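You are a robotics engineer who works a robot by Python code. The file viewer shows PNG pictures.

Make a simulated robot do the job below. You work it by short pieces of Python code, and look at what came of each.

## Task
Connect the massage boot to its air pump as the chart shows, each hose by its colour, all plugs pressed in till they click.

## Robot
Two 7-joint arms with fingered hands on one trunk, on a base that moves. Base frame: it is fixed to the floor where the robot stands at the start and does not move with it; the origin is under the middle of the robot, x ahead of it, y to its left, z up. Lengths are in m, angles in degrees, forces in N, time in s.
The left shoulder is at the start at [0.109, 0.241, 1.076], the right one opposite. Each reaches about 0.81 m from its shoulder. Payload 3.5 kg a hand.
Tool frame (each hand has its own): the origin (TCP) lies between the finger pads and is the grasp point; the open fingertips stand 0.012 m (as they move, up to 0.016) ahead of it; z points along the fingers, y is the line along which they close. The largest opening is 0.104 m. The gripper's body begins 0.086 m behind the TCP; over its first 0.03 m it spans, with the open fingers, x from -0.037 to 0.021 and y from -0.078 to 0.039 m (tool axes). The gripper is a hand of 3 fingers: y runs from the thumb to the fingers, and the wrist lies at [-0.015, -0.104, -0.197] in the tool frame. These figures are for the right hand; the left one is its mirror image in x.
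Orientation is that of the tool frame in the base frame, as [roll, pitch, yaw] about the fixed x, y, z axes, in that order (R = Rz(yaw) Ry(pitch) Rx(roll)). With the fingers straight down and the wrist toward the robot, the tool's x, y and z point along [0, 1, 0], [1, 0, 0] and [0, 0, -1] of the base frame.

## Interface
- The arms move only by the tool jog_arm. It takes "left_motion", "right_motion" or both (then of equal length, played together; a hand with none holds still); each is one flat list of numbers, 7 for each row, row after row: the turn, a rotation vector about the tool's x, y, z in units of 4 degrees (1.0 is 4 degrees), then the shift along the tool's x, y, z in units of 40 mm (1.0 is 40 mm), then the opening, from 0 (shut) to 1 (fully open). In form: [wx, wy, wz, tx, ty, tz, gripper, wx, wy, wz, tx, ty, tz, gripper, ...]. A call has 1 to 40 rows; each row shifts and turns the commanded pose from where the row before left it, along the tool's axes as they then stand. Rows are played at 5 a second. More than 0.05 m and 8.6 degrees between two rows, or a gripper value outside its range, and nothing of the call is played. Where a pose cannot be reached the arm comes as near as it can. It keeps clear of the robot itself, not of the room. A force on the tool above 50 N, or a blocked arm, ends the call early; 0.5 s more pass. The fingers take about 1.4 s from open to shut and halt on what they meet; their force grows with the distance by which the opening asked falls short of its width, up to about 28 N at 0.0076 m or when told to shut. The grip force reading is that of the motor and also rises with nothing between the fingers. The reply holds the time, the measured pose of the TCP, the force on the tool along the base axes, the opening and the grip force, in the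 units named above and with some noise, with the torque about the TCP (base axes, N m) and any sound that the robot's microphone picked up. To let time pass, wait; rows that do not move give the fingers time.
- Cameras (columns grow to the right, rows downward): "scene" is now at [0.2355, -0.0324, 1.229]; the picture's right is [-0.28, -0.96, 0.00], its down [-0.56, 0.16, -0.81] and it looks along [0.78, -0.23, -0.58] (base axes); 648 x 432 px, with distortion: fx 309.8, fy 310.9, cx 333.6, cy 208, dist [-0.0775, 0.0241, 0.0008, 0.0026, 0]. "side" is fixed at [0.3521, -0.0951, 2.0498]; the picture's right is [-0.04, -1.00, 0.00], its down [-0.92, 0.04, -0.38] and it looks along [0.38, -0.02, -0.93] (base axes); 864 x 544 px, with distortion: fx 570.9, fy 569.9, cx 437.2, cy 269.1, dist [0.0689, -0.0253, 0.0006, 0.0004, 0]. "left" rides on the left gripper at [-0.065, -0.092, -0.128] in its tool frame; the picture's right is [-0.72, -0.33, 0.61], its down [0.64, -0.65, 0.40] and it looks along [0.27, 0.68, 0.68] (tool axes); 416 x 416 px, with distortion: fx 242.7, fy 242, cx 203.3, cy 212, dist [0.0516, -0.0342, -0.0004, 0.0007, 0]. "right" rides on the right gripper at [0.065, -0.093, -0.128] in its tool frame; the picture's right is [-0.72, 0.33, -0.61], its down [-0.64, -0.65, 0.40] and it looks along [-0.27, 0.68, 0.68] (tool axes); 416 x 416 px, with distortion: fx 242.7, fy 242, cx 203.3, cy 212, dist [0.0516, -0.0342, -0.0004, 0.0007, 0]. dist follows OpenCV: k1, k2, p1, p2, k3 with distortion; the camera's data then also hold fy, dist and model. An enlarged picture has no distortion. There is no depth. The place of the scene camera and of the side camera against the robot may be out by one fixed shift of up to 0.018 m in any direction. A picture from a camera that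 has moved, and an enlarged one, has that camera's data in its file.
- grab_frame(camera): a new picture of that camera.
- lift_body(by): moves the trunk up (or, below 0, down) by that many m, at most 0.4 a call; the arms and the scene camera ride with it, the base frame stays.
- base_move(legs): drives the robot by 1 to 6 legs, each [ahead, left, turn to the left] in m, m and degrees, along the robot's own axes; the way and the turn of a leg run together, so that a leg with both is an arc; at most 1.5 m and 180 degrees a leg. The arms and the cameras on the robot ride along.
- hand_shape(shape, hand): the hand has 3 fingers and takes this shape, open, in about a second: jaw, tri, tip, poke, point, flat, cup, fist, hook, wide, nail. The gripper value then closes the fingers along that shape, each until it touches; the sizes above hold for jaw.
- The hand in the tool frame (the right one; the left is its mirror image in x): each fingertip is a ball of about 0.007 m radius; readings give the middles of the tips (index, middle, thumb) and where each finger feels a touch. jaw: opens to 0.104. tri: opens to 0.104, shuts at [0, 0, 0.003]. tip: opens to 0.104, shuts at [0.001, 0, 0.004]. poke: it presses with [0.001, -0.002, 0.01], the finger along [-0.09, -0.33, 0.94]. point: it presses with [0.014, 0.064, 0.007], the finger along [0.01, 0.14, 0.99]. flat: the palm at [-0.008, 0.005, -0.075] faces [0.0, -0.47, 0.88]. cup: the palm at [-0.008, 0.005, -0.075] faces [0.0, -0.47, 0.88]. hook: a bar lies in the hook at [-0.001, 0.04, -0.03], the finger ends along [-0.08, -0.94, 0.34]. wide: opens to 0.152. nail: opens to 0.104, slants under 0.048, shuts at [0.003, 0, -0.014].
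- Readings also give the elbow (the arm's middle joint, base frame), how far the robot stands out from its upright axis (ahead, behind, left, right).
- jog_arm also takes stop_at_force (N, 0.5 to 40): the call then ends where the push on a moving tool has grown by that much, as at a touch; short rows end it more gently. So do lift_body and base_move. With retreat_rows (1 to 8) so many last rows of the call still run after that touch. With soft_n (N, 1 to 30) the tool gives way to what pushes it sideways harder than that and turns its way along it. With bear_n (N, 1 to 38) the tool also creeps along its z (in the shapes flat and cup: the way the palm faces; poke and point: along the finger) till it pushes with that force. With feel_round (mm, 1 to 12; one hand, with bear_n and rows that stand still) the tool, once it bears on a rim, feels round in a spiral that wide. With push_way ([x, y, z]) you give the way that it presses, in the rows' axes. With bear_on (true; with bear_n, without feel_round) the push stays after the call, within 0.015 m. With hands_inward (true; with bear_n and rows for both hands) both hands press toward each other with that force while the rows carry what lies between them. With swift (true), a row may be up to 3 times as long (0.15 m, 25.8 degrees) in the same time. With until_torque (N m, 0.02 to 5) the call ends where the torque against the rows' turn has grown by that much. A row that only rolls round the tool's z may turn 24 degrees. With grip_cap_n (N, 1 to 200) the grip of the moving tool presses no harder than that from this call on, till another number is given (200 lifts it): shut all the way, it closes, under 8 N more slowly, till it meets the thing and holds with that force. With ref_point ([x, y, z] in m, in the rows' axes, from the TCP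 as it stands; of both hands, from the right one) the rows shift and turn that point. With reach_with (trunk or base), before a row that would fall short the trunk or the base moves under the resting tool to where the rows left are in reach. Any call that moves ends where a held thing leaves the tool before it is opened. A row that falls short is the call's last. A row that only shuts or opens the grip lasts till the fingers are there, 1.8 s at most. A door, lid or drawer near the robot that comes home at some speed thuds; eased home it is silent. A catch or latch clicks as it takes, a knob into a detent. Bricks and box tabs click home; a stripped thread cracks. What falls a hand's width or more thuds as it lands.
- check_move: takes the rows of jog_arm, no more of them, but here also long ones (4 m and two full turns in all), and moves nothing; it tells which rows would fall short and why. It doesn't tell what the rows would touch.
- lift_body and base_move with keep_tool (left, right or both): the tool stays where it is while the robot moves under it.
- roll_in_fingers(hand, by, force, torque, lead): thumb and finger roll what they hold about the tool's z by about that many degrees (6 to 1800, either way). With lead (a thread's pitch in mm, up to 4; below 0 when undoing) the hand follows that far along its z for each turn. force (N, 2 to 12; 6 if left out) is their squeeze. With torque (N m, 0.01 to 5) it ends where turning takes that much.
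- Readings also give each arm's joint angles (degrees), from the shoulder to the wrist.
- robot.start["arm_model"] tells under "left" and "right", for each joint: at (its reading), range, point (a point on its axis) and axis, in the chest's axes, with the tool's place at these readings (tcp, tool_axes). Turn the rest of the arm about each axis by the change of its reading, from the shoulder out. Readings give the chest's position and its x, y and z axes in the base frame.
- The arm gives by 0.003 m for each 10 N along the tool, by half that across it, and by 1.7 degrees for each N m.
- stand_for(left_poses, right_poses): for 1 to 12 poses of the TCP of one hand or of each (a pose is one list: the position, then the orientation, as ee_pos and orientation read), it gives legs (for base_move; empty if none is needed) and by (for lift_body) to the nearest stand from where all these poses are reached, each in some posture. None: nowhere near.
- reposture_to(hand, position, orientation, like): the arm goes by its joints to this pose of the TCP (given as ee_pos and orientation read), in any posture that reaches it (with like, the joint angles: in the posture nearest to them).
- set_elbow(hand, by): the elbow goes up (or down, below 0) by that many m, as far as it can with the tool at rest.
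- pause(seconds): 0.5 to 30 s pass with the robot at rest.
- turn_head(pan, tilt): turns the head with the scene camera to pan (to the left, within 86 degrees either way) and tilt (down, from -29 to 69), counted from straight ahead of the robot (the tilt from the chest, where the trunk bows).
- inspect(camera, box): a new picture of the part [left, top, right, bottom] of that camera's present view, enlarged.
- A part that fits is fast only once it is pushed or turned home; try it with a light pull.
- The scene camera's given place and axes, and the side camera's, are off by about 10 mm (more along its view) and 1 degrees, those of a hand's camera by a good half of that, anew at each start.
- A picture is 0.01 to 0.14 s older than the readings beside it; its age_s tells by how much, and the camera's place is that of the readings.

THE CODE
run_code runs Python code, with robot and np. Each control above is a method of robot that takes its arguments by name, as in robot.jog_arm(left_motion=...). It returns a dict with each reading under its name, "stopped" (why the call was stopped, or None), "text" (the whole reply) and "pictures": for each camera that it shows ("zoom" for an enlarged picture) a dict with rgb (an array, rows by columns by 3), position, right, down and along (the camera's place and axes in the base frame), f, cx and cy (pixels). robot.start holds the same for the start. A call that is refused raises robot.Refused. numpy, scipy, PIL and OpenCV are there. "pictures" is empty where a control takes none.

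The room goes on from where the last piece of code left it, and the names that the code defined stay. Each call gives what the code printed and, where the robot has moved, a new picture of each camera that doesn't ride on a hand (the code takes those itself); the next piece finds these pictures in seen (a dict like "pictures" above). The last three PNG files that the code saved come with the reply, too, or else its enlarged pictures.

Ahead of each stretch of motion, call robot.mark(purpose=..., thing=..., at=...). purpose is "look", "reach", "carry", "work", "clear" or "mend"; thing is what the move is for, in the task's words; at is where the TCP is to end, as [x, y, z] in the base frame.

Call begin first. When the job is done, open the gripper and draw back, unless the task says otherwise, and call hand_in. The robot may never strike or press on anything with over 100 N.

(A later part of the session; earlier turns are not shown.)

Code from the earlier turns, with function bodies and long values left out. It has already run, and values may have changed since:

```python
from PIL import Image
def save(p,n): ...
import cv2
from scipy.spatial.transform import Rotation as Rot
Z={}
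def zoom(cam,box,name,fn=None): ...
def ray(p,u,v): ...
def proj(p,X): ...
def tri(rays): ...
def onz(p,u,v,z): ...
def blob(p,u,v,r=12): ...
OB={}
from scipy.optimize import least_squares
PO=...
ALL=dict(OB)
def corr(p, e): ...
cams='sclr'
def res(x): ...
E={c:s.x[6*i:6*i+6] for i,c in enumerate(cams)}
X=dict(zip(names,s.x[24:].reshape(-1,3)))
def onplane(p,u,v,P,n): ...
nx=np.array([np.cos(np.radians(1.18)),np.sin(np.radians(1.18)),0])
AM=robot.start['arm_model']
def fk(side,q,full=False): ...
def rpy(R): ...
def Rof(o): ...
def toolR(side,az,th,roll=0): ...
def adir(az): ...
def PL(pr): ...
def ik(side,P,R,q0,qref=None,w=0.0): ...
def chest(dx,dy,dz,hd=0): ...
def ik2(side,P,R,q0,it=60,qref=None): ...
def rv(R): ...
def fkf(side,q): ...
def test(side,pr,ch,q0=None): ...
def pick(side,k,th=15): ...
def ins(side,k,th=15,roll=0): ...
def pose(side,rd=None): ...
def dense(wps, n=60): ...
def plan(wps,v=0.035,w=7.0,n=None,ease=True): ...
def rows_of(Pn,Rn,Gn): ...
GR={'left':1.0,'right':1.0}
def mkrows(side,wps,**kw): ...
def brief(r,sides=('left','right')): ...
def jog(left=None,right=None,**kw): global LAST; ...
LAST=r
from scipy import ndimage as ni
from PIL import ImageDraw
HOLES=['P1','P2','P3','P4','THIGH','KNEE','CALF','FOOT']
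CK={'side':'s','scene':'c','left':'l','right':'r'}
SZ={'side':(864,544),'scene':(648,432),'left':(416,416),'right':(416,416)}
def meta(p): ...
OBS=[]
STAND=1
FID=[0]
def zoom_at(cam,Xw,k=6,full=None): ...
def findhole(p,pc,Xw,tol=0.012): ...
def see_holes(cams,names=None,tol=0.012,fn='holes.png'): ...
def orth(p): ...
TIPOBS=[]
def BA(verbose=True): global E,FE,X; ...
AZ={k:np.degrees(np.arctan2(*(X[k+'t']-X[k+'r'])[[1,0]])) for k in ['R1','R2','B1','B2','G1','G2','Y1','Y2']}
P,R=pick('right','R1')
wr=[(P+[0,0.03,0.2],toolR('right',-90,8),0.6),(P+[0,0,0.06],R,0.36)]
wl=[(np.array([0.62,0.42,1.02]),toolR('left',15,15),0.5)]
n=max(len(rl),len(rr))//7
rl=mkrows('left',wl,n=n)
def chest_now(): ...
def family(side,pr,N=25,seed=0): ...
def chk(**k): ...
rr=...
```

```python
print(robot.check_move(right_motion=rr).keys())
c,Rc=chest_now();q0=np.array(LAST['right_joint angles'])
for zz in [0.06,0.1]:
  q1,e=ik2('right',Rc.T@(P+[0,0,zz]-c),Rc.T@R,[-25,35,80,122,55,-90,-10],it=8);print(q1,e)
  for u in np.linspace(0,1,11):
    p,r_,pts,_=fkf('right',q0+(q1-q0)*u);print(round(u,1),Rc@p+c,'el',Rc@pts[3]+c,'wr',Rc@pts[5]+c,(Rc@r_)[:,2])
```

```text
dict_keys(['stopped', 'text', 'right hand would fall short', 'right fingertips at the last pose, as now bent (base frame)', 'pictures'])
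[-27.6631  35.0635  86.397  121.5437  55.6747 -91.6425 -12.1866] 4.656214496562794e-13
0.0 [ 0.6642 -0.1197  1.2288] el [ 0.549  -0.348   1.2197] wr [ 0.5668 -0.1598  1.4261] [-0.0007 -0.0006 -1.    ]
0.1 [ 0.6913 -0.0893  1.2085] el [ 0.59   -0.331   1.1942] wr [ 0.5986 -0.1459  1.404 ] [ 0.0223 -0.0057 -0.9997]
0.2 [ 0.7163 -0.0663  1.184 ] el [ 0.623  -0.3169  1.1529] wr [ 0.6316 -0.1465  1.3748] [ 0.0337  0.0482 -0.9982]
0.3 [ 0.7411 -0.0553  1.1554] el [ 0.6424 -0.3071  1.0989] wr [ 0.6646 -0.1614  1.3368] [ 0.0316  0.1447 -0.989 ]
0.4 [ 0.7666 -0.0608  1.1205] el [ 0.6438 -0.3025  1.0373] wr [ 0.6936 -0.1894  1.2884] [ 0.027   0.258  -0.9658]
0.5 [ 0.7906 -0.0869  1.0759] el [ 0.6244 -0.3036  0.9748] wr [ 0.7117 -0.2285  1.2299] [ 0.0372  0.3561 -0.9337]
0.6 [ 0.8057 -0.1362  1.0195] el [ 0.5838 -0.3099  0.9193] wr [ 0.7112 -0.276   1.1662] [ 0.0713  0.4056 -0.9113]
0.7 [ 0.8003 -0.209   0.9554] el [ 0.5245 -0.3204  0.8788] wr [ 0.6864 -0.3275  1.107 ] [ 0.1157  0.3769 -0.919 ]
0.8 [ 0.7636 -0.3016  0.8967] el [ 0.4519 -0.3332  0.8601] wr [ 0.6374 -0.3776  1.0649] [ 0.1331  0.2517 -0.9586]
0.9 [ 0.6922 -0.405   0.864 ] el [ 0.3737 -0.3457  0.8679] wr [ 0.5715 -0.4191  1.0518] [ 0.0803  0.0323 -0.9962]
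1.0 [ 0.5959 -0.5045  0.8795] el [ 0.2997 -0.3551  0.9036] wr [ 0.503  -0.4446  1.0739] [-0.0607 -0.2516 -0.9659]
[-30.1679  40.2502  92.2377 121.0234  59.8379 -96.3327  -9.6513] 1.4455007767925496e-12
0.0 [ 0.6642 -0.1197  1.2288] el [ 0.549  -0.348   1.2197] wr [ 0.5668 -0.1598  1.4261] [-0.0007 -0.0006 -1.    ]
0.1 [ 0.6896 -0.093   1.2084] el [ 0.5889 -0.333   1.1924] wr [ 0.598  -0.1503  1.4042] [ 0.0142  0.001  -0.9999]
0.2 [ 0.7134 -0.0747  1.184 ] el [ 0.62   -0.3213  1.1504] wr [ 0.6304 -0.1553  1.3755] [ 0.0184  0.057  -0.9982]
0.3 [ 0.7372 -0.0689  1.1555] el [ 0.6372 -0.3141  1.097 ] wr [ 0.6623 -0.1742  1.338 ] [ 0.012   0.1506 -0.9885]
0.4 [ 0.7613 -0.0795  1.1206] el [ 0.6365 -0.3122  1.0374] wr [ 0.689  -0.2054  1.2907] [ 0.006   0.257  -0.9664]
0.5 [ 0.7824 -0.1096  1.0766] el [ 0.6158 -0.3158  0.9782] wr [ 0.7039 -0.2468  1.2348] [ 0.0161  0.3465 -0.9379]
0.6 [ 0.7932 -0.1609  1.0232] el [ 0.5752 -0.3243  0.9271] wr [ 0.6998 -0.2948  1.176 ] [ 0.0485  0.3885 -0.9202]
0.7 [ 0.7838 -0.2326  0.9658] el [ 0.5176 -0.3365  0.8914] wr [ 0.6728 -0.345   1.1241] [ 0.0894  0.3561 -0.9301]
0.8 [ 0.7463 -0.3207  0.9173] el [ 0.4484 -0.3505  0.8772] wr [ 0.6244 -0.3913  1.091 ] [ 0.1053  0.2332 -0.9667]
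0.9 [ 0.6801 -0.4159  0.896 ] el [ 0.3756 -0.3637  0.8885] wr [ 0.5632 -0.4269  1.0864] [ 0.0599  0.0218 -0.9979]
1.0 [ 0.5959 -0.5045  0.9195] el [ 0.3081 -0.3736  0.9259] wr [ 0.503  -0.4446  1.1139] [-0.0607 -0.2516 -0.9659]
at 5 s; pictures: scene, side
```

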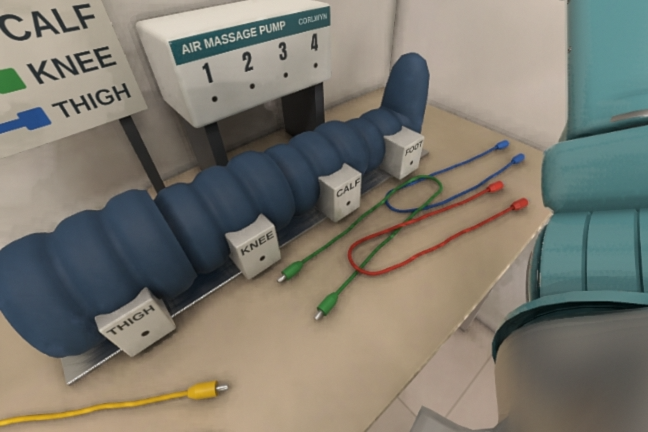

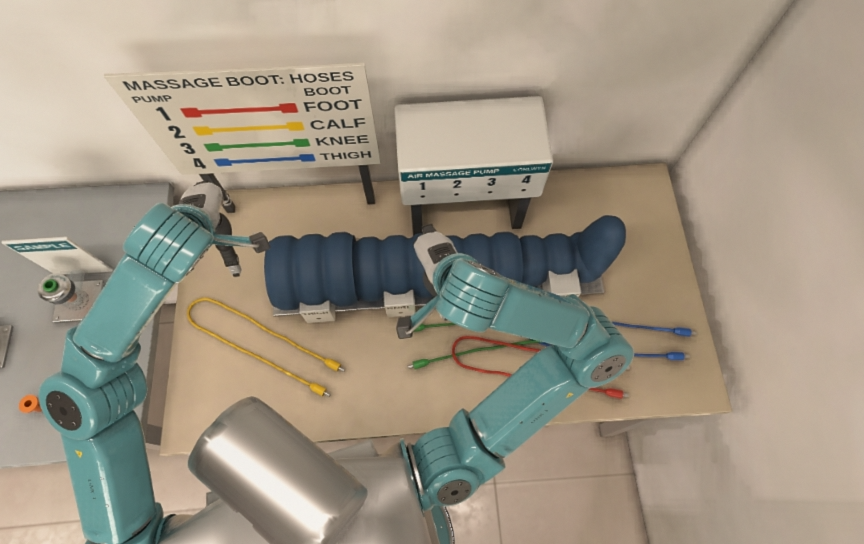

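```python
wr=[(np.array([0.625,-0.29,0.99]),toolR('right',-90,9),0.6)]
wl=[(np.array([0.62,0.42,1.02]),toolR('left',15,15),0.45)]
n=max(len(mkrows('left',wl)),len(mkrows('right',wr)))//7
rl=mkrows('left',wl,n=n);rr=mkrows('right',wr,n=n);print(n)
chk(left_motion=rl,right_motion=rr)
robot.mark(purpose='reach',thing='red hose plug',at=list(P))
r=jog(left=rl,right=rr);print(rpy(wr[0][1]),rpy(wl[0][1]),r['chest position'])
see_holes(['scene','left','right'],tol=0.012)
save(robot.grab_frame(camera='left')['pictures']['left'],'b.png');save(robot.grab_frame(camera='right')['pictures']['right'],'c.png')
```

```text
15
right hand would fall short: row 13, 14 (row 13: joint 4 at its end (1 is at the shoulder); short by 0.018 m and 1.0 degrees; the last pose is in reach with the trunk moved by -0.05 m; with reach_with the robot looks for a place from which the rows are in reach)
t 8.1 stopped: None
  left [0.629, 0.4019, 1.0371] [179.0, -14.1, 21.8] F [0.1, -0.2, -0.5] T [0.01, -0.01, 0.01] w 0.0502 gf 0.0
    q [100.2, 63.5, -51.8, 117.5, 110.5, -81.3, -28.5] el [0.3711, 0.6306, 1.0811] tips [[-0.0054, 0.0323, 0.0037], [0.0106, 0.0328, 0.0044], [-0.0007, -0.0323, 0.0034]]
  right [0.6313, -0.2638, 1.027] [-179.5, 7.6, 92.1] F [0.8, 0.3, -1.1] T [-0.01, 0.0, 0.03] w 0.0663 gf 0.1
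    q [136.6, 110.0, -68.8, 143.6, 94.2, -107.3, 37.9] el [0.4032, -0.4246, 1.0408] tips [[0.006, 0.0403, 0.0038], [-0.0114, 0.0401, 0.0046], [0.0004, -0.0395, 0.0029]]
  >> right hand out of reach, approached as far as the arm can: row 13 (row 13: joint 4 at its end (1 is at the shoulder); short by 0.022 m and 1.0 degrees)
  >> left joints allow a turn about the tool's z of: [160.0, -200.0]
  >> right joints allow a turn about the tool's z of: [0.0, -110.0]
[np.float64(180.0), np.float64(9.0), np.float64(90.0)] [np.float64(180.0), np.float64(-14.999999999999996), np.float64(14.999999999999996)] [0.3233, 0.1018, 1.0789]
scene P1 off mm [-0.4  0.4] area 1.05
scene P2 off mm [-0.4  0.4] area 1.07
scene P3 off mm [-0.4  0.4] area 1.07
scene P4 off mm [-0.4  0.3] area 1.08
scene THIGH off mm [-0.1  0.4] area 1.05
scene KNEE off mm [-0.2  0.3] area 1.07
scene CALF off mm [-0.3  0.2] area 1.04
scene FOOT off mm [-0.4  0.2] area 1.09
left P1 off mm [ 1.3 11. ] area 1.09
left P2 off mm [ 1.6 11. ] area 1.12
left P3 off mm [ 2.  11.2] area 1.11
left P4 off mm [ 2.2 11.2] area 1.14
left THIGH off mm [ 0.8 10.9] area 1.1
left KNEE off mm [ 1.3 10.6] area 1.14
left CALF off mm [ 1.9 10.5] area 1.06
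left FOOT off mm [ 2.3 10.3] area 1.01
right P1 off mm [-2.6  1.5] area 1.06
right P2 off mm [-3.   1.1] area 1.1
right P3 off mm [-3.3  1. ] area 1.09
right P4 off mm [-3.7  0.8] area 1.05
right CALF off mm [-2.6 -0.2] area 1.05
right FOOT off mm [-3.2 -0.2] area 1.07
at 8 s; pictures: scene, side, holes.png, b.png, c.png
```

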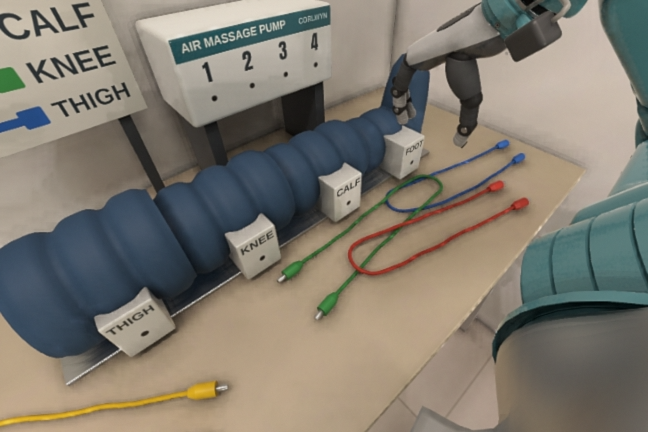

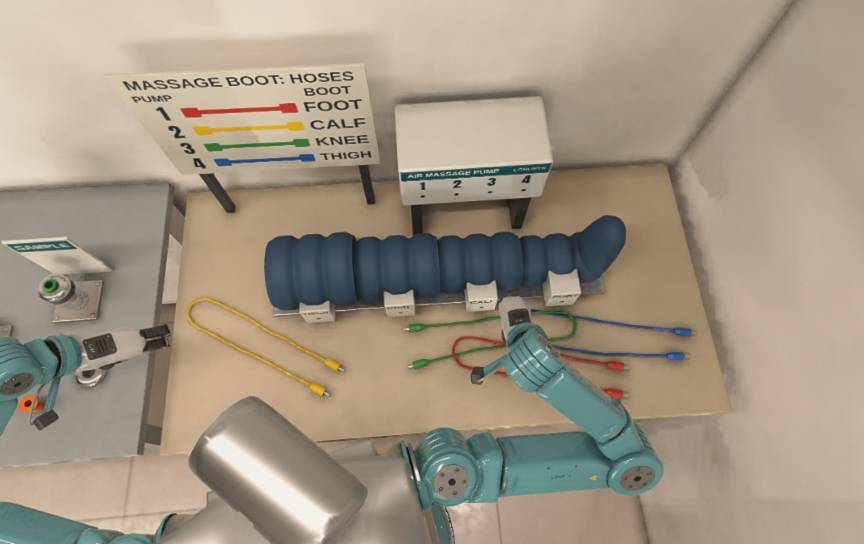

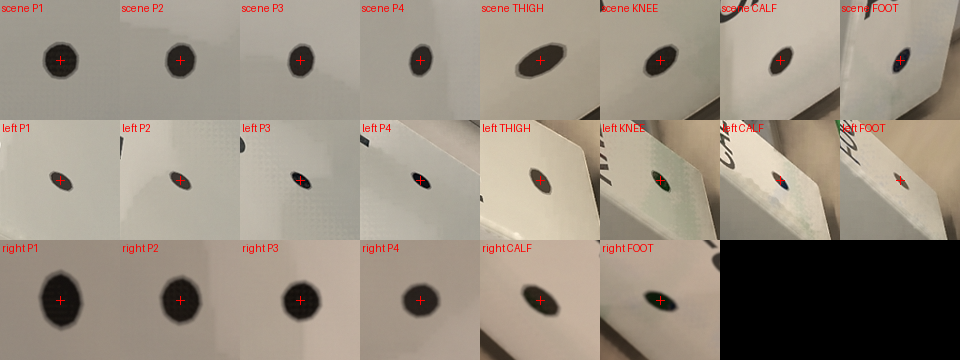

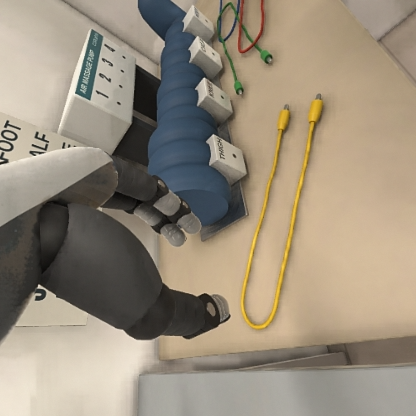

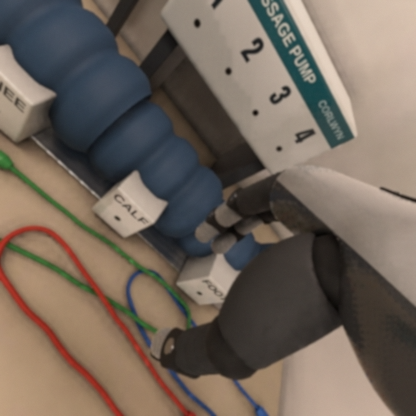

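```python
BA()
def track(side,wps,ch,q0,every=4):
    c,Rc=ch;p,r_,_,_=fkf(side,np.array(q0,float));q=np.array(q0,float)
    Pn,Rn,Gn=plan([(Rc@p+c,Rc@r_,0)]+[(w[0],w[1],0) for w in wps],ease=False)
    for i in range(1,len(Pn)):
        q,e=ik2(side,Rc.T@(Pn[i]-c),Rc.T@Rn[i],q,it=6)
        if i%every==0 or i==len(Pn)-1 or e>1: print('  ',Pn[i].round(3),q.round(0),round(e,1),'el',(Rc@fkf(side,q)[2][3]+c).round(2))
    return q
up=np.array([0,0,1.])
for hd in [0,-6]:
    ch=chest(0.235,0.081,0,hd);print(hd)
    q=track('right',[(pick('right','R1')[0]+up*.06,pick('right','R1')[1]),pick('right','R1')],ch,LAST['right_joint angles'],99)
    q=track('right',[(ins('right','FOOT')[0]-nx*.04+up*.02,ins('right','FOOT')[1]),ins('right','FOOT')],ch,q,99)
    q=track('right',[(pick('right','R2')[0]+up*.06,pick('right','R2')[1]),pick('right','R2')],ch,q,99)
    q=track('right',[(np.array([.65,-.3,1.0]),toolR('right',-40,15)),(ins('right','P1')[0]-nx*.06,ins('right','P1')[1]),ins('right','P1')],ch,q,99)
```

```text
cost 21.0 n 326 worst 1.0
s [-0.3566  0.447   0.6239] [ 0.0083  0.0012 -0.0044] sd [0.0025 0.0046 0.0032]
c [-0.0284 -0.1775  1.1706] [-0.0081 -0.0075 -0.0049] sd [0.0015 0.0021 0.0023]
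l [-0.1228 -0.1025 -0.2006] [ 0.0029 -0.0015  0.0025] sd [0.0021 0.0018 0.0023]
r [0.1479 0.287  0.3823] [ 0.0029 -0.01    0.0069] sd [0.0021 0.0015 0.0023]
P1 [ 0.9308 -0.1094  1.0122] [0.0014 0.0013 0.0027]
P2 [ 0.9319 -0.1793  1.0121] [0.0014 0.0013 0.0027]
P3 [ 0.9331 -0.2493  1.012 ] [0.0015 0.0013 0.0027]
P4 [ 0.9342 -0.3191  1.012 ] [0.0016 0.0014 0.0027]
THIGH [0.7317 0.1322 0.8444] [0.0013 0.0013 0.0027]
KNEE [ 0.7347 -0.0477  0.8444] [0.0012 0.0012 0.0027]
CALF [ 0.7378 -0.2275  0.8444] [0.0014 0.0013 0.0027]
FOOT [ 0.7408 -0.4071  0.8443] [0.0016 0.0015 0.0027]
R1t [ 0.5925 -0.5403  0.8106] [0.0019 0.0019 0.0028]
0
   [ 0.601 -0.506  0.815] [ 142.  124. -123.  121.   50.  -66.   12.] 0.0 el [ 0.23 -0.42  0.97]
   [ 0.72  -0.408  0.848] [ 131.   80. -129.   76.  138.  -74. -113.] 0.0 el [ 0.42 -0.45  1.09]
   [ 0.542 -0.493  0.814] [ 144.  139. -117.  129.   51.  -73.    1.] 0.0 el [ 0.19 -0.37  0.93]
   [ 0.91  -0.11   1.016] [ 124.   28. -105.   48.  138.  -74.  -80.] 0.0 el [ 0.61 -0.28  1.16]
-6
   [ 0.601 -0.506  0.815] [ 131.  108. -124.  119.   50.  -58.   25.] 0.0 el [ 0.23 -0.46  1.03]
   [ 0.72  -0.408  0.848] [ 122.   69. -122.   71.  142.  -73. -114.] 0.0 el [ 0.42 -0.45  1.1 ]
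   [ 0.542 -0.493  0.814] [ 138.  125. -123.  129.   50.  -65.   14.] 0.0 el [ 0.17 -0.42  0.98]
   [ 0.91  -0.11   1.016] [120.  12. -98.  28. 136. -82. -85.] 0.0 el [ 0.6  -0.23  1.15]
at 8 s; pictures: none, as the robot has not moved
```

```python
def ok(**k):
    t=robot.check_move(**k)['text']
    if 'every row is in reach' in t: return True
    print('\n'.join(l for l in t.split('\n') if 'fingertips' not in l));return False
def go(side,wps,v=0.035,w=7.0,n=None,**kw):
    rows=mkrows(side,wps,v=v,w=w,n=n)
    if not ok(**{side+'_motion':rows}): raise RuntimeError('not in reach')
    r=jog(**{side:rows},**kw)
    P_,R_=pose(side);print('   err mm',((P_-wps[-1][0])*1000).round(1),'deg',np.degrees(rv(R_@wps[-1][1].T)).round(1));return r
GR['left']=0.48;GR['right']=0.64
r=robot.base_move(legs=[[0,0,-14]]);LAST=r;brief(r);print(r['robot x, y, heading'])
STAND=2
P,R=pick('right','R1')
go('right',[(P+[0,0,0.06],R,0.36)])
save(robot.grab_frame(camera='right')['pictures']['right'],'c.png')
```

```text
t 9.5 stopped: None
  left [0.6949, 0.296, 1.0367] [179.1, -13.9, 7.8] F [-0.1, 0.1, 0.7] T [-0.01, -0.01, 0.0] w 0.0503 gf 0.0
    q [100.2, 63.6, -51.8, 117.5, 110.5, -81.3, -28.5] el [0.4976, 0.581, 1.0798] tips [[-0.0054, 0.0323, 0.0037], [0.0106, 0.0328, 0.0044], [-0.0007, -0.0323, 0.0034]]
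  right [0.5362, -0.3487, 1.0258] [-179.5, 7.6, 77.9] F [0.1, -0.8, -0.5] T [-0.02, -0.01, 0.01] w 0.0662 gf 0.1
    q [136.7, 110.0, -68.9, 143.6, 94.2, -107.3, 37.9] el [0.275, -0.4535, 1.0415] tips [[0.006, 0.0403, 0.0038], [-0.0114, 0.0401, 0.0046], [0.0004, -0.0395, 0.0029]]
[0.2344, 0.0799, 0.1]
t 11.8 stopped: None
  right [0.6005, -0.5085, 0.876] [-179.9, 15.0, 76.4] F [0.3, -0.2, 0.1] T [-0.01, 0.0, 0.0] w 0.0385 gf 0.1
    q [123.1, 119.3, -101.1, 122.2, 61.1, -67.2, 15.1] el [0.2308, -0.4368, 1.0277] tips [[0.007, 0.0246, 0.0038], [-0.011, 0.0256, 0.0039], [-0.0006, -0.0264, 0.0032]]
  >> right joints allow a turn about the tool's z of: [80.0, -190.0]
   err mm [-0.2 -2.2  1.4] deg [ 0.   0.1 -0.1]
at 12 s; pictures: scene, side, c.png
```

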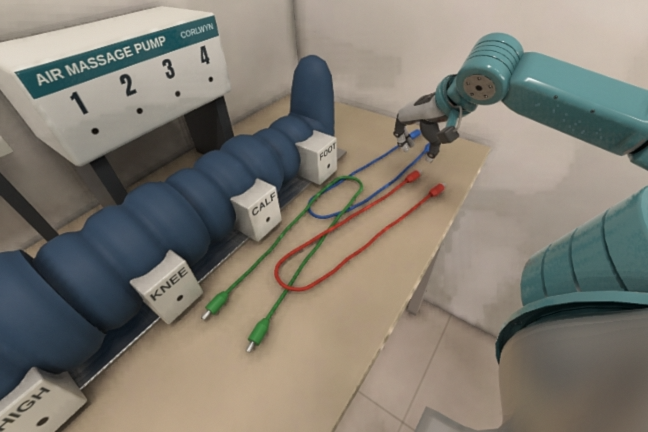

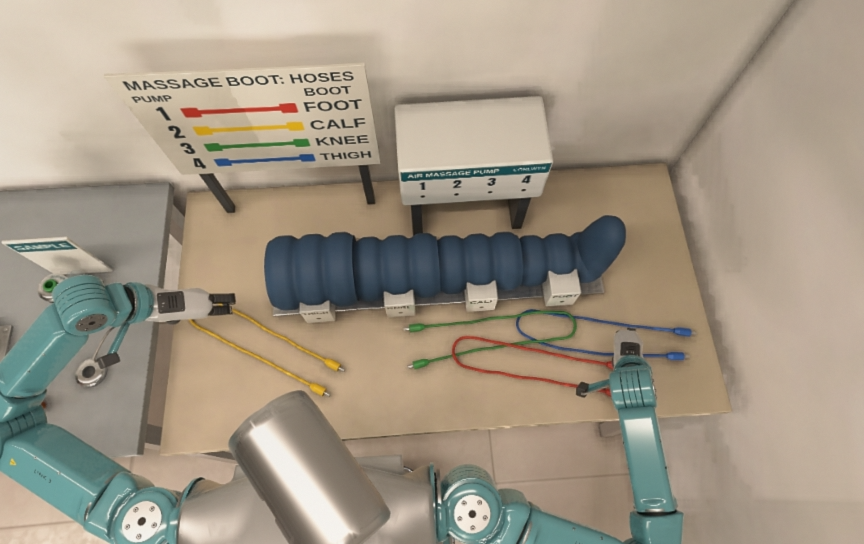

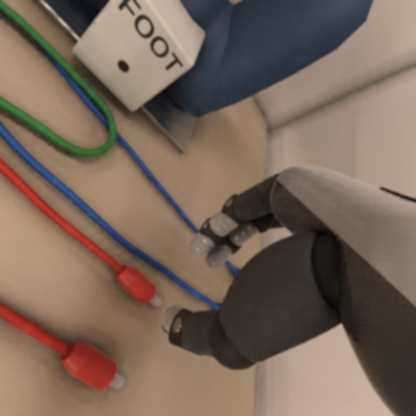

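```python
see_holes(['scene','left','right'],tol=0.012,fn=None)
BA()
p=zoom('right',[100,220,240,360],'r1');pc=corr(p,E['r'])
def draw(p,pts,fn,k=2,cam='r'):
    pc=corr(p,E[cam]);im=Image.fromarray(p['rgb']).resize((p['rgb'].shape[1]*k,p['rgb'].shape[0]*k),Image.BICUBIC);d=ImageDraw.Draw(im)
    for q in pts:
        if len(q)==2 and np.ndim(q[0])==1:
            u,v=(proj(pc,q[0])+.5)*k;rr_=q[1]*pc['f']/((q[0]-pc['position'])@pc['along'])*k;d.ellipse([u-rr_,v-rr_,u+rr_,v+rr_],outline='cyan')
        else:
            u,v=(proj(pc,q)+.5)*k;d.line([u-6,v,u+6,v],fill='yellow');d.line([u,v-6,u,v+6],fill='yellow')
    im.save(fn)
def tips(side):
    P_,R_=pose(side);return [(P_+R_@np.array(t),0.007) for t in LAST[side+'_fingertips']]
draw(p,[X['R1t'],X['R1r']]+tips('right'),'a.png')
p2=zoom('scene',[380,110,488,210],'c1');draw(p2,[X['R1t'],X['R1r'],X['R2t'],X['R2r']]+tips('right'),'b.png',cam='c')
```

```text
scene P1 off mm [ 1.8 -0.2] area 1.06
scene P2 off mm [ 1.8 -0.2] area 1.08
scene P3 off mm [ 1.7 -0.1] area 1.08
scene P4 off mm [ 1.6 -0.2] area 1.06
scene THIGH off mm [ 1.8 -0.6] area 1.04
scene KNEE off mm [ 1.7 -0.5] area 1.07
scene CALF off mm [ 1.6 -0.3] area 1.07
scene FOOT off mm [ 1.5 -0.3] area 1.1
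left P2 off mm [-2.7 -0. ] area 1.11
left P3 off mm [-2.7  0. ] area 1.11
left P4 off mm [-2.7  0.2] area 1.13
left THIGH off mm [-2.7 -0.5] area 1.06
left KNEE off mm [-2.8 -0.2] area 1.14
left CALF off mm [-2.9 -0.1] area 1.05
left FOOT off mm [-2.8  0.2] area 0.8
right FOOT off mm [2. 0.] area 1.04
cost 26.9 n 376 worst 1.0
s [-0.3015  0.4409  0.578 ] [ 0.0087  0.0024 -0.0064] sd [0.0023 0.0044 0.0024]
c [ 0.0182 -0.2253  1.1592] [-0.0073 -0.0083 -0.0065] sd [0.0011 0.0019 0.0018]
l [-0.1558 -0.1468 -0.1991] [ 0.0032 -0.0028  0.0006] sd [0.0019 0.0015 0.0018]
r [0.1991 0.338  0.3548] [ 0.0033 -0.0097  0.0051] sd [0.0019 0.0013 0.0017]
P1 [ 0.9298 -0.1096  1.0144] [0.0012 0.0011 0.0024]
P2 [ 0.931  -0.1795  1.0143] [0.0012 0.0011 0.0024]
P3 [ 0.9323 -0.2494  1.0143] [0.0013 0.0011 0.0024]
P4 [ 0.9335 -0.3193  1.0143] [0.0014 0.0012 0.0024]
THIGH [0.7307 0.1317 0.8465] [0.001  0.001  0.0024]
KNEE [ 0.7339 -0.0481  0.8465] [0.001  0.001  0.0024]
CALF [ 0.7371 -0.2278  0.8465] [0.0011 0.001  0.0024]
FOOT [ 0.7403 -0.4074  0.8465] [0.0013 0.0012 0.0024]
R1t [ 0.5921 -0.5407  0.8126] [0.0016 0.0016 0.0026]
at 12 s; pictures: a.png, b.png
```

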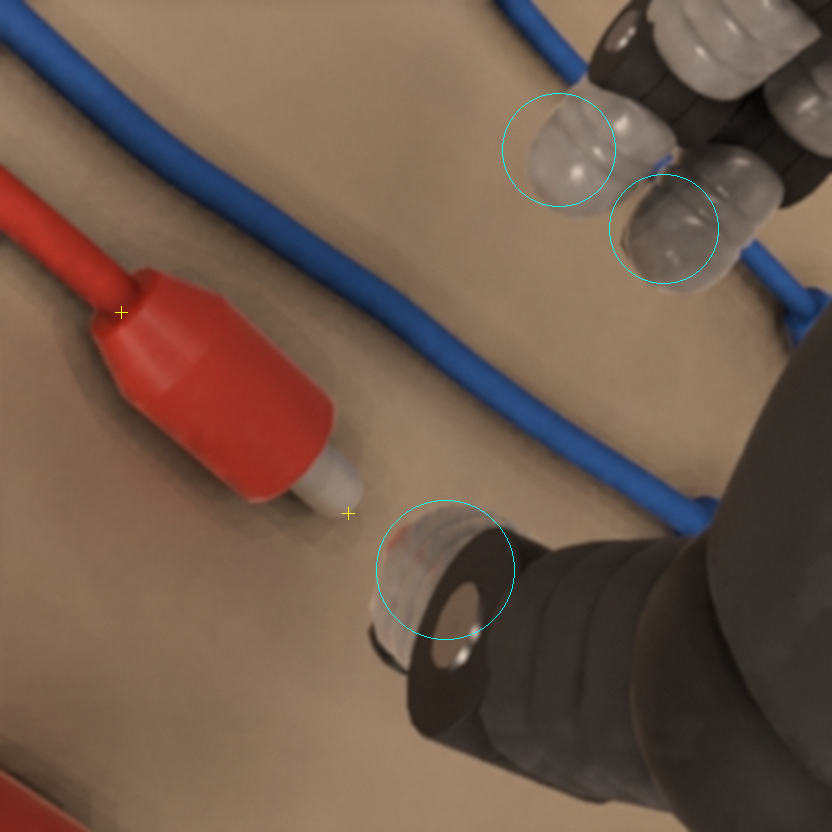

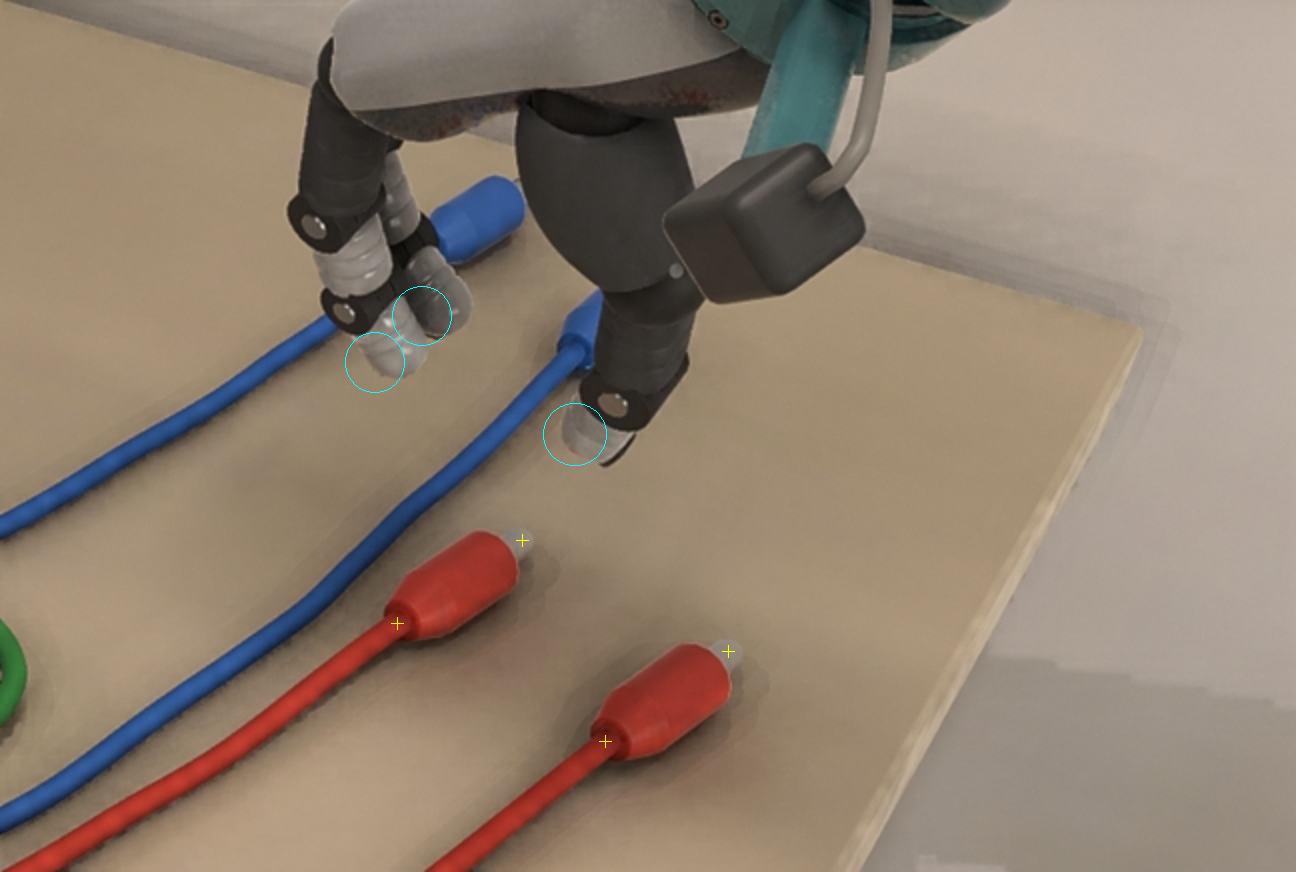

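```python
SH=np.zeros(3)
_corr0=corr
def corr(p,e):
    q=_corr0(p,e)
    if e is E['s'] or e is E['c']: q['position']=q['position']+SH
    return q
KN=[] # known points: dict(cam,fid,p,P,uv,sig(m))
def BA(verbose=True):
    global E,X,FE,SH
    names=sorted({o['name'] for o in OBS});AO=OBS+KN;fids=sorted({o['fid'] for o in AO if o['cam']!='s'})
    ci=np.array([cams.index(o['cam']) for o in AO]);pi=np.array([names.index(o['name']) for o in OBS])
    fi=np.array([fids.index(o['fid']) if o['cam']!='s' and not o.get('own') else len(fids) for o in AO])
    A=np.array([orth(o['p']) for o in AO]);c=np.array([o['p']['position'] for o in AO]);KP=np.array([o['P'] for o in KN]).reshape(-1,3)
    xy=np.array([[(o['uv'][0]-o['p']['cx'])/o['p']['f'],(o['uv'][1]-o['p']['cy'])/o['p']['f']] for o in AO]);w=np.array([o['p']['f']/o['sig'] for o in AO])
    nP=len(names);nF=len(fids);pl=[names.index(k) for k in names if k in PO];fx=(ci<2)[:,None]
    hp=[names.index(k) for k in HOLES[:4]];hb=[names.index(k) for k in HOLES[4:]]
    def res(x):
        e=x[:24].reshape(4,6);P=x[27:27+3*nP].reshape(-1,3);F=np.vstack([x[27+3*nP:].reshape(-1,6),np.zeros(6)])
        d=np.einsum('nij,ni->nj',A,np.vstack([P[pi],KP])-c-fx*x[24:27])-e[ci,3:]-F[fi,3:]
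        d=Rot.from_rotvec(e[ci,:3]+F[fi,:3]).inv().apply(d)
        r=[((d[:,:2]/d[:,2:]-xy)*w[:,None]).ravel(),x[24:27]/0.009]
        r+=[(e[:2,:3]/0.012).ravel(),(e[:2,3:]/0.009).ravel(),(e[2:,:3]/0.007).ravel(),(e[2:,3:]/0.005).ravel(),(F[:-1,:3]/0.0015).ravel(),(F[:-1,3:]/0.0006).ravel()]
        r+=[(P[hp,2]-P[hp,2].mean())/0.0002,(P[hb,2]-P[hb,2].mean())/0.0002,(P[pl,2]-P[pl,2].mean())/0.001]
        if ZT is not None: r.append([(P[pl,2].mean()-0.009-ZT)/0.001])
        return np.concatenate(r)
    x0=np.r_[np.concatenate([E[c_] for c_ in cams]),SH,np.concatenate([X[k] for k in names]),np.zeros(6*nF)]
    s=least_squares(res,x0,x_scale=0.01,loss='soft_l1',f_scale=2.0,max_nfev=30)
    E={c_:s.x[6*i:6*i+6] for i,c_ in enumerate(cams)};SH=s.x[24:27];X.update(zip(names,s.x[27:27+3*nP].reshape(-1,3)))
    FE=dict(zip(fids,s.x[27+3*nP:].reshape(-1,6)))
    sd=np.sqrt(np.diag(np.linalg.inv(s.jac.T@s.jac)))
    print('cost',round(s.cost,1),'n',len(s.fun),'worst',np.abs(s.fun[:2*len(AO)]).max().round(1),'SH',SH)
    if verbose:
        for i,c_ in enumerate(cams): print(c_,np.degrees(E[c_][:3]),E[c_][3:],'sd',sd[6*i+3:6*i+6])
        for k in HOLES+['R1t','R1r']: print(k,X[k],sd[27+3*names.index(k):30+3*names.index(k)])
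ZT=None
BA()
draw(p,[X['R1t'],X['R1r']]+tips('right'),'a.png');draw(p2,[X['R1t'],X['R1r'],X['R2t'],X['R2r']]+tips('right'),'b.png',cam='c')
```

```text
cost 22.6 n 379 worst 1.0 SH [ 0.0037 -0.0039  0.006 ]
s [-0.3461  0.3805  0.4358] [ 0.0066  0.0058 -0.0023] sd [0.0027 0.0045 0.005 ]
c [-0.0013 -0.3232  1.0428] [-0.0076 -0.0021 -0.0056] sd [0.0019 0.004  0.0035]
l [-0.241  -0.1551 -0.31  ] [ 0.0026 -0.004   0.0008] sd [0.0024 0.0017 0.0021]
r [0.2526 0.2714 0.2492] [ 0.0052 -0.0103  0.0059] sd [0.0023 0.0018 0.0022]
P1 [ 0.9311 -0.1097  1.0149] [0.0013 0.0013 0.0032]
P2 [ 0.9325 -0.1796  1.0149] [0.0014 0.0013 0.0032]
P3 [ 0.9339 -0.2495  1.0148] [0.0014 0.0013 0.0032]
P4 [ 0.9353 -0.3193  1.0149] [0.0016 0.0014 0.0032]
THIGH [0.7313 0.1311 0.8471] [0.0011 0.0012 0.0033]
KNEE [ 0.7349 -0.0487  0.8472] [0.0011 0.0012 0.0033]
CALF [ 0.7386 -0.2284  0.8472] [0.0012 0.0013 0.0033]
FOOT [ 0.7423 -0.4081  0.8472] [0.0015 0.0015 0.0033]
R1t [ 0.5945 -0.5417  0.8132] [0.0018 0.002  0.0035]
R1r [ 0.6058 -0.4947  0.8129] [0.0017 0.0019 0.0035]
at 12 s; pictures: a.png, b.png
```

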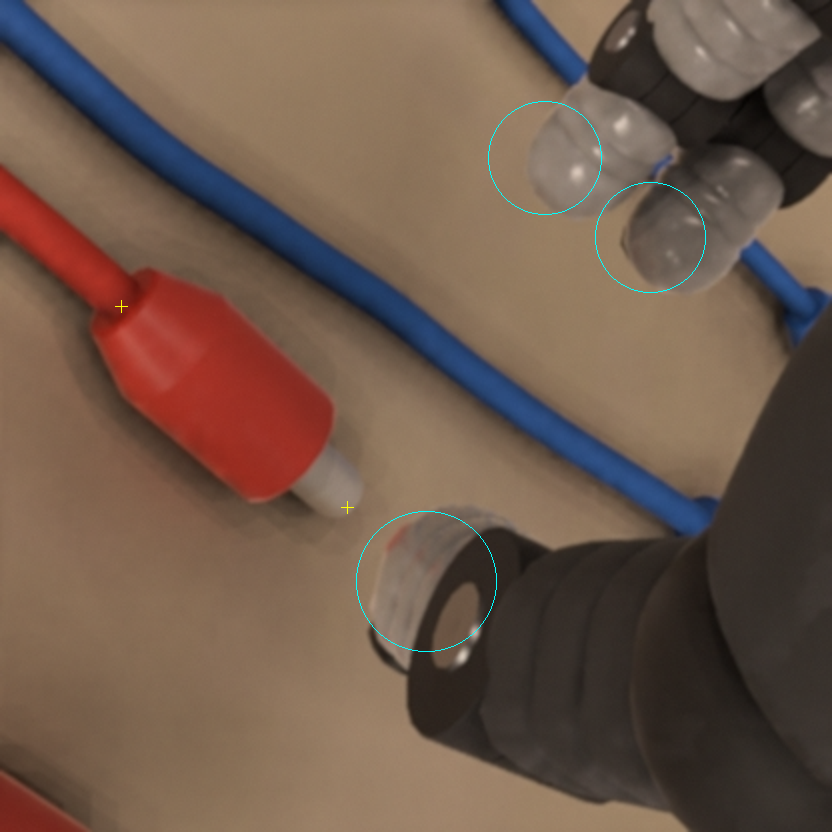

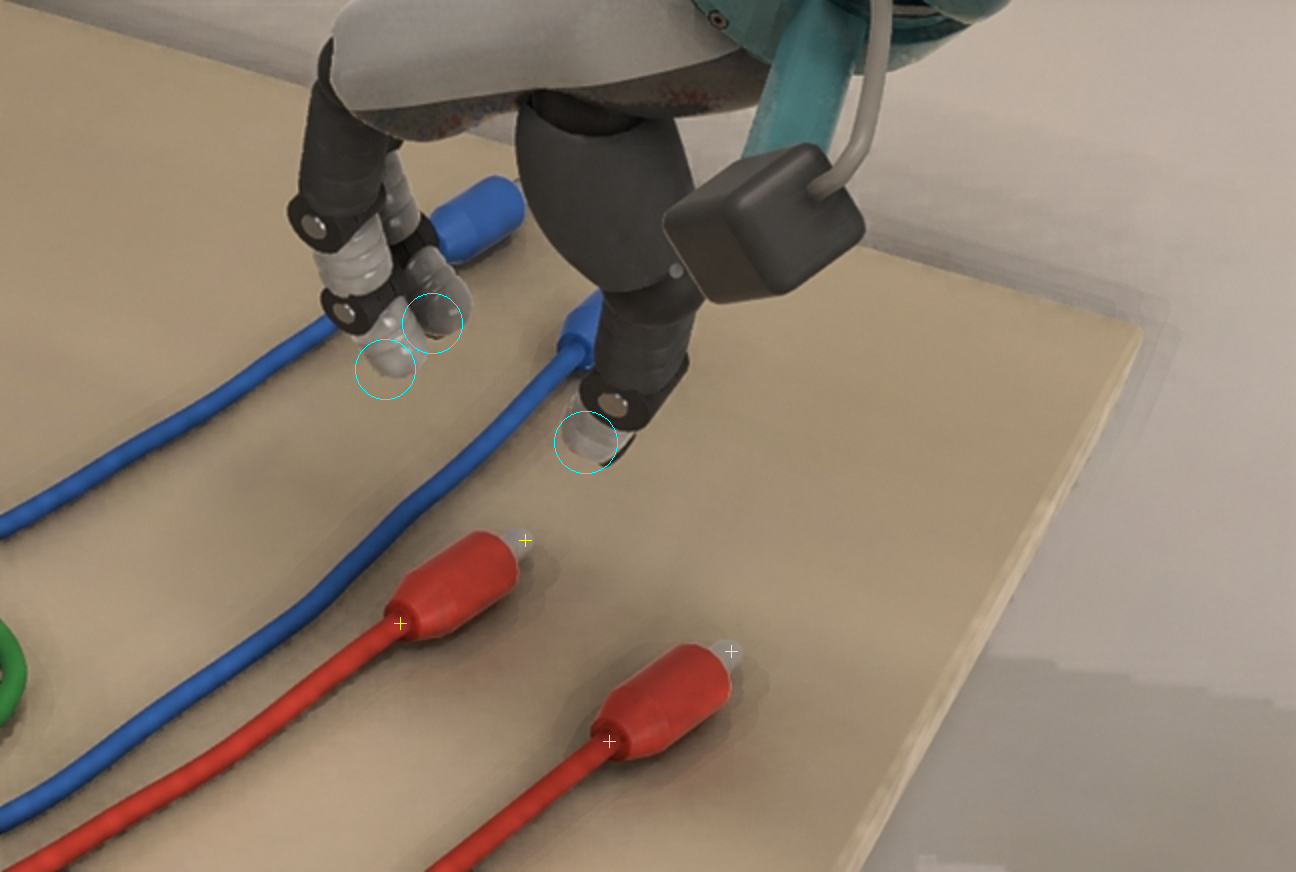

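```python
def addkn(p,cam,Pw,uv,sig=0.001,k=2,own=False):
    dep=(Pw-p['position'])@p['along']
    KN.append(dict(cam=cam,fid=f'{FID[0]}{cam}',p=meta(p),P=np.array(Pw),uv=np.array(uv)/k-0.5,sig=sig*p['f']/dep,own=own))
T=tips('right')
for t,uv in zip(T,[(583,163),(679,238),(442,578)]): addkn(p,'r',t[0],uv,own=True)
for t,uv in zip(T,[(398,349),(442,309),(592,430)]): addkn(p2,'c',t[0],uv,sig=0.0015)
BA()
draw(p,[X['R1t'],X['R1r']]+tips('right'),'a.png');draw(p2,[X['R1t'],X['R1r'],X['R2t'],X['R2r']]+tips('right'),'b.png',cam='c',k=1)
p3=zoom('left',[130,190,280,340],'l1');draw(p3,tips('left'),'c.png',cam='l')
```

```text
cost 28.3 n 391 worst 1.8 SH [ 0.0038 -0.0037  0.0031]
s [-0.3036  0.3914  0.4256] [ 0.006   0.0067 -0.0017] sd [0.0027 0.0045 0.0049]
c [ 0.0225 -0.337   1.0456] [-0.0079 -0.0012 -0.005 ] sd [0.0019 0.0039 0.0035]
l [-0.2451 -0.2161 -0.3112] [ 0.0056 -0.0022  0.0031] sd [0.0013 0.0012 0.0014]
r [0.2714 0.3095 0.2408] [ 0.002  -0.0097  0.0084] sd [0.0007 0.0007 0.0014]
P1 [ 0.9316 -0.1091  1.0111] [0.001  0.0009 0.0015]
P2 [ 0.933  -0.1789  1.0111] [0.001  0.0009 0.0014]
P3 [ 0.9345 -0.2489  1.0111] [0.0011 0.001  0.0014]
P4 [ 0.9359 -0.3188  1.0111] [0.0011 0.001  0.0014]
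THIGH [0.7318 0.1318 0.8432] [0.001  0.001  0.0015]
KNEE [ 0.7355 -0.0481  0.8432] [0.0008 0.0009 0.0015]
CALF [ 0.7391 -0.2278  0.8432] [0.0008 0.0009 0.0014]
FOOT [ 0.7429 -0.4076  0.8432] [0.001  0.0011 0.0014]
R1t [ 0.5951 -0.5413  0.8093] [0.0012 0.0016 0.0018]
R1r [ 0.6063 -0.4943  0.809 ] [0.0012 0.0015 0.0018]
at 12 s; pictures: a.png, b.png, c.png
```

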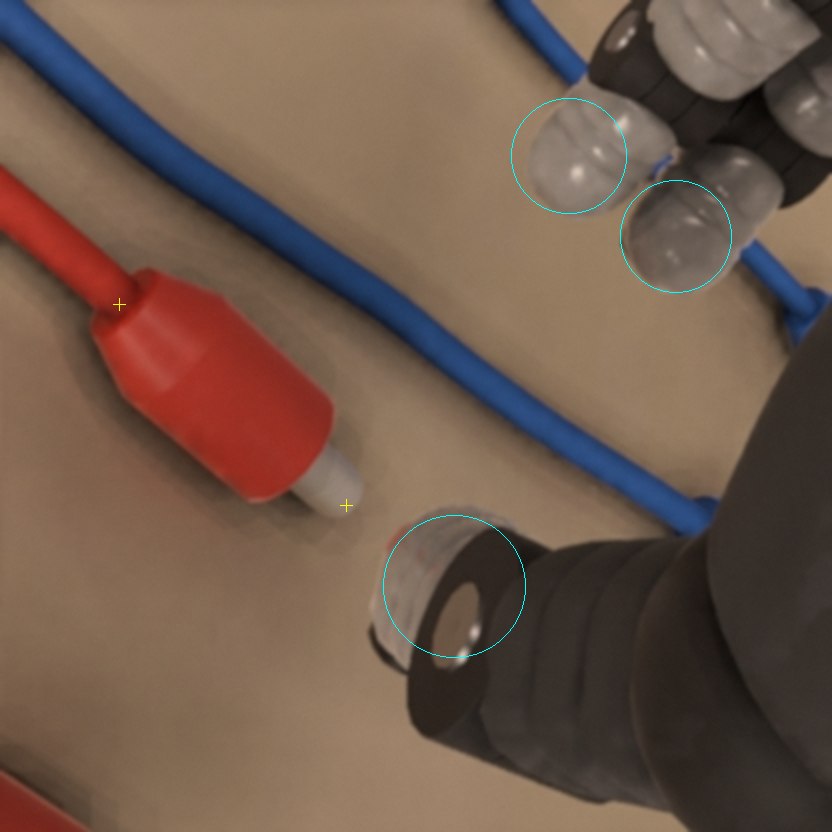

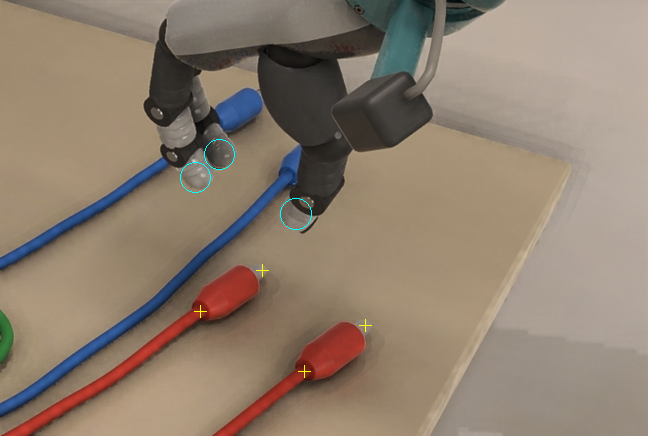

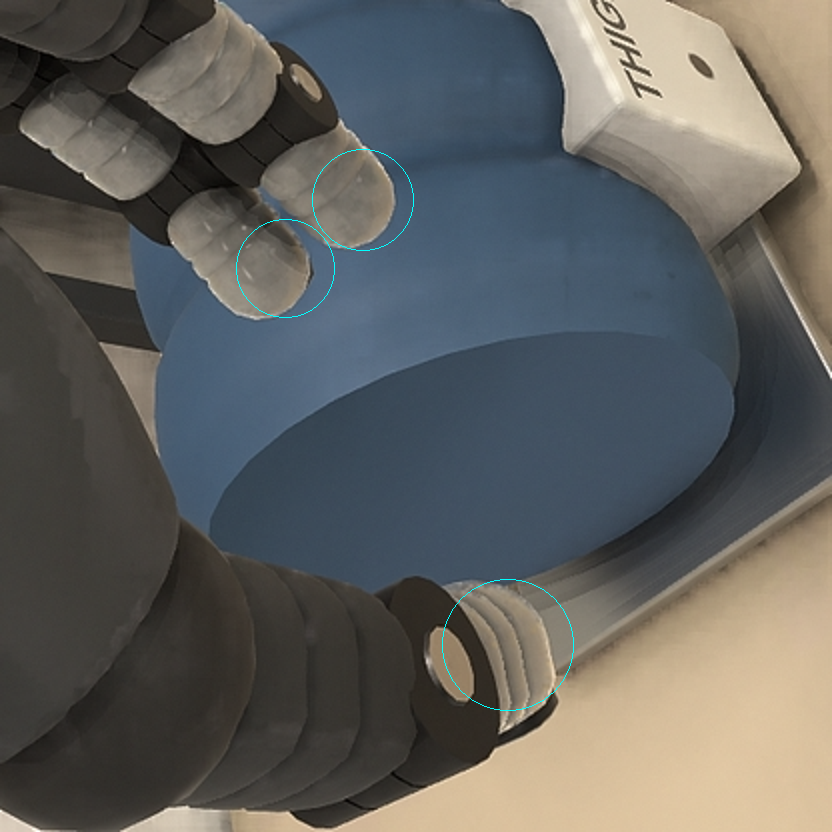

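```python
pc=corr(p,E['r']);zp=0.810
tp=onz(pc,342/2-.5,501/2-.5,zp);rp=onz(pc,122/2-.5,300/2-.5,zp);print(tp,rp,np.linalg.norm(tp-rp))
a=(X['R1t']-X['R1r']);a[2]=0;a/=np.linalg.norm(a);lat=np.array([-a[1],a[0],0])
for uv in [(100,100),(200,182),(330,267),(400,318),(480,385),(600,460)]:
    b=onz(pc,uv[0]/2-.5,uv[1]/2-.5,zp-0.0055);print('s',round((X['R1t']-b)@a,4),'lat',round((b-X['R1t'])@lat,4))
for uv in [(255,500),(333,410),(130,398),(220,295)]:
    b=onz(pc,uv[0]/2-.5,uv[1]/2-.5,zp);print('plug s',round((X['R1t']-b)@a,4),'lat',round((b-X['R1t'])@lat,4))
```

```text
[ 0.5952 -0.5397  0.81  ] [ 0.6066 -0.4938  0.81  ] 0.04731565147366081
s 0.0661 lat 0.0219
s 0.0464 lat 0.0237
s 0.0197 lat 0.0291
s 0.0032 lat 0.0316
s -0.0182 lat 0.0335
s -0.0518 lat 0.0406
plug s 0.0152 lat -0.0084
plug s 0.0105 lat 0.0091
plug s 0.0401 lat -0.0089
plug s 0.0368 lat 0.0101
at 12 s; pictures: none, as the robot has not moved
```

```python
azp=np.degrees(np.arctan2(a[1],a[0]));R=toolR('right',azp,15)
G=X['R1t']-a*0.0345-lat*0.0035;G[2]=0.823
go('right',[(G+up*0.02,R,0.27),(G,R,0.27)],v=0.02)
def straight(side,d,n,g=None,**kw):
    P_,R_=pose(side);g=GR[side] if g is None else g
    rows=[float(x) for x in [0,0,0]+list(R_.T@np.array(d)/n/0.04)+[g]]*n
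    return jog(**{side:rows},**kw)
r=straight('right',[0,0,-0.0135],9,stop_at_force=2.5)
p=zoom('right',[120,200,260,340],'r1','a.png');p2=zoom('scene',[360,130,468,202],'c1','b.png')
```

```text
t 13.2 stopped: None
  right [0.5991, -0.5061, 0.8212] [180.0, 14.9, 76.3] F [0.4, -0.2, 0.4] T [0.0, 0.01, 0.01] w 0.0279 gf 0.1
    q [121.0, 120.0, -110.5, 121.9, 53.6, -58.1, 19.9] el [0.2294, -0.4376, 1.0276] tips [[0.0057, 0.0206, 0.0037], [-0.0117, 0.022, 0.004], [0.0001, -0.0225, 0.003]]
  >> right joints allow a turn about the tool's z of: [130.0, -200.0]
   err mm [-0.6  0.8 -1.8] deg [ 0.1 -0.  -0.2]
t 15.4 stopped: stopped in row 9 (right hand): the force on the tool changed by as much as was asked; the commanded pose now lies on the row's line, as far along as the tool got
  right [0.6005, -0.5065, 0.8146] [180.0, 15.0, 76.4] F [-0.1, -0.4, 1.2] T [0.01, -0.05, -0.02] w 0.0279 gf 0.1
    q [120.6, 119.8, -111.9, 121.5, 52.3, -56.6, 20.9] el [0.2286, -0.4357, 1.0258] tips [[0.0057, 0.0206, 0.0037], [-0.0117, 0.022, 0.004], [0.0001, -0.0225, 0.003]]
  >> right_touch: [[0.0087, 0.0215, 0.0118], -, -]
  >> right joints allow a turn about the tool's z of: [130.0, -190.0]
  >> stopped in row 9 (right hand): the force on the tool changed by as much as was asked; the commanded pose now lies on the row's line, as far along as the tool got
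at 15 s; pictures: scene, side, a.png, b.png
```

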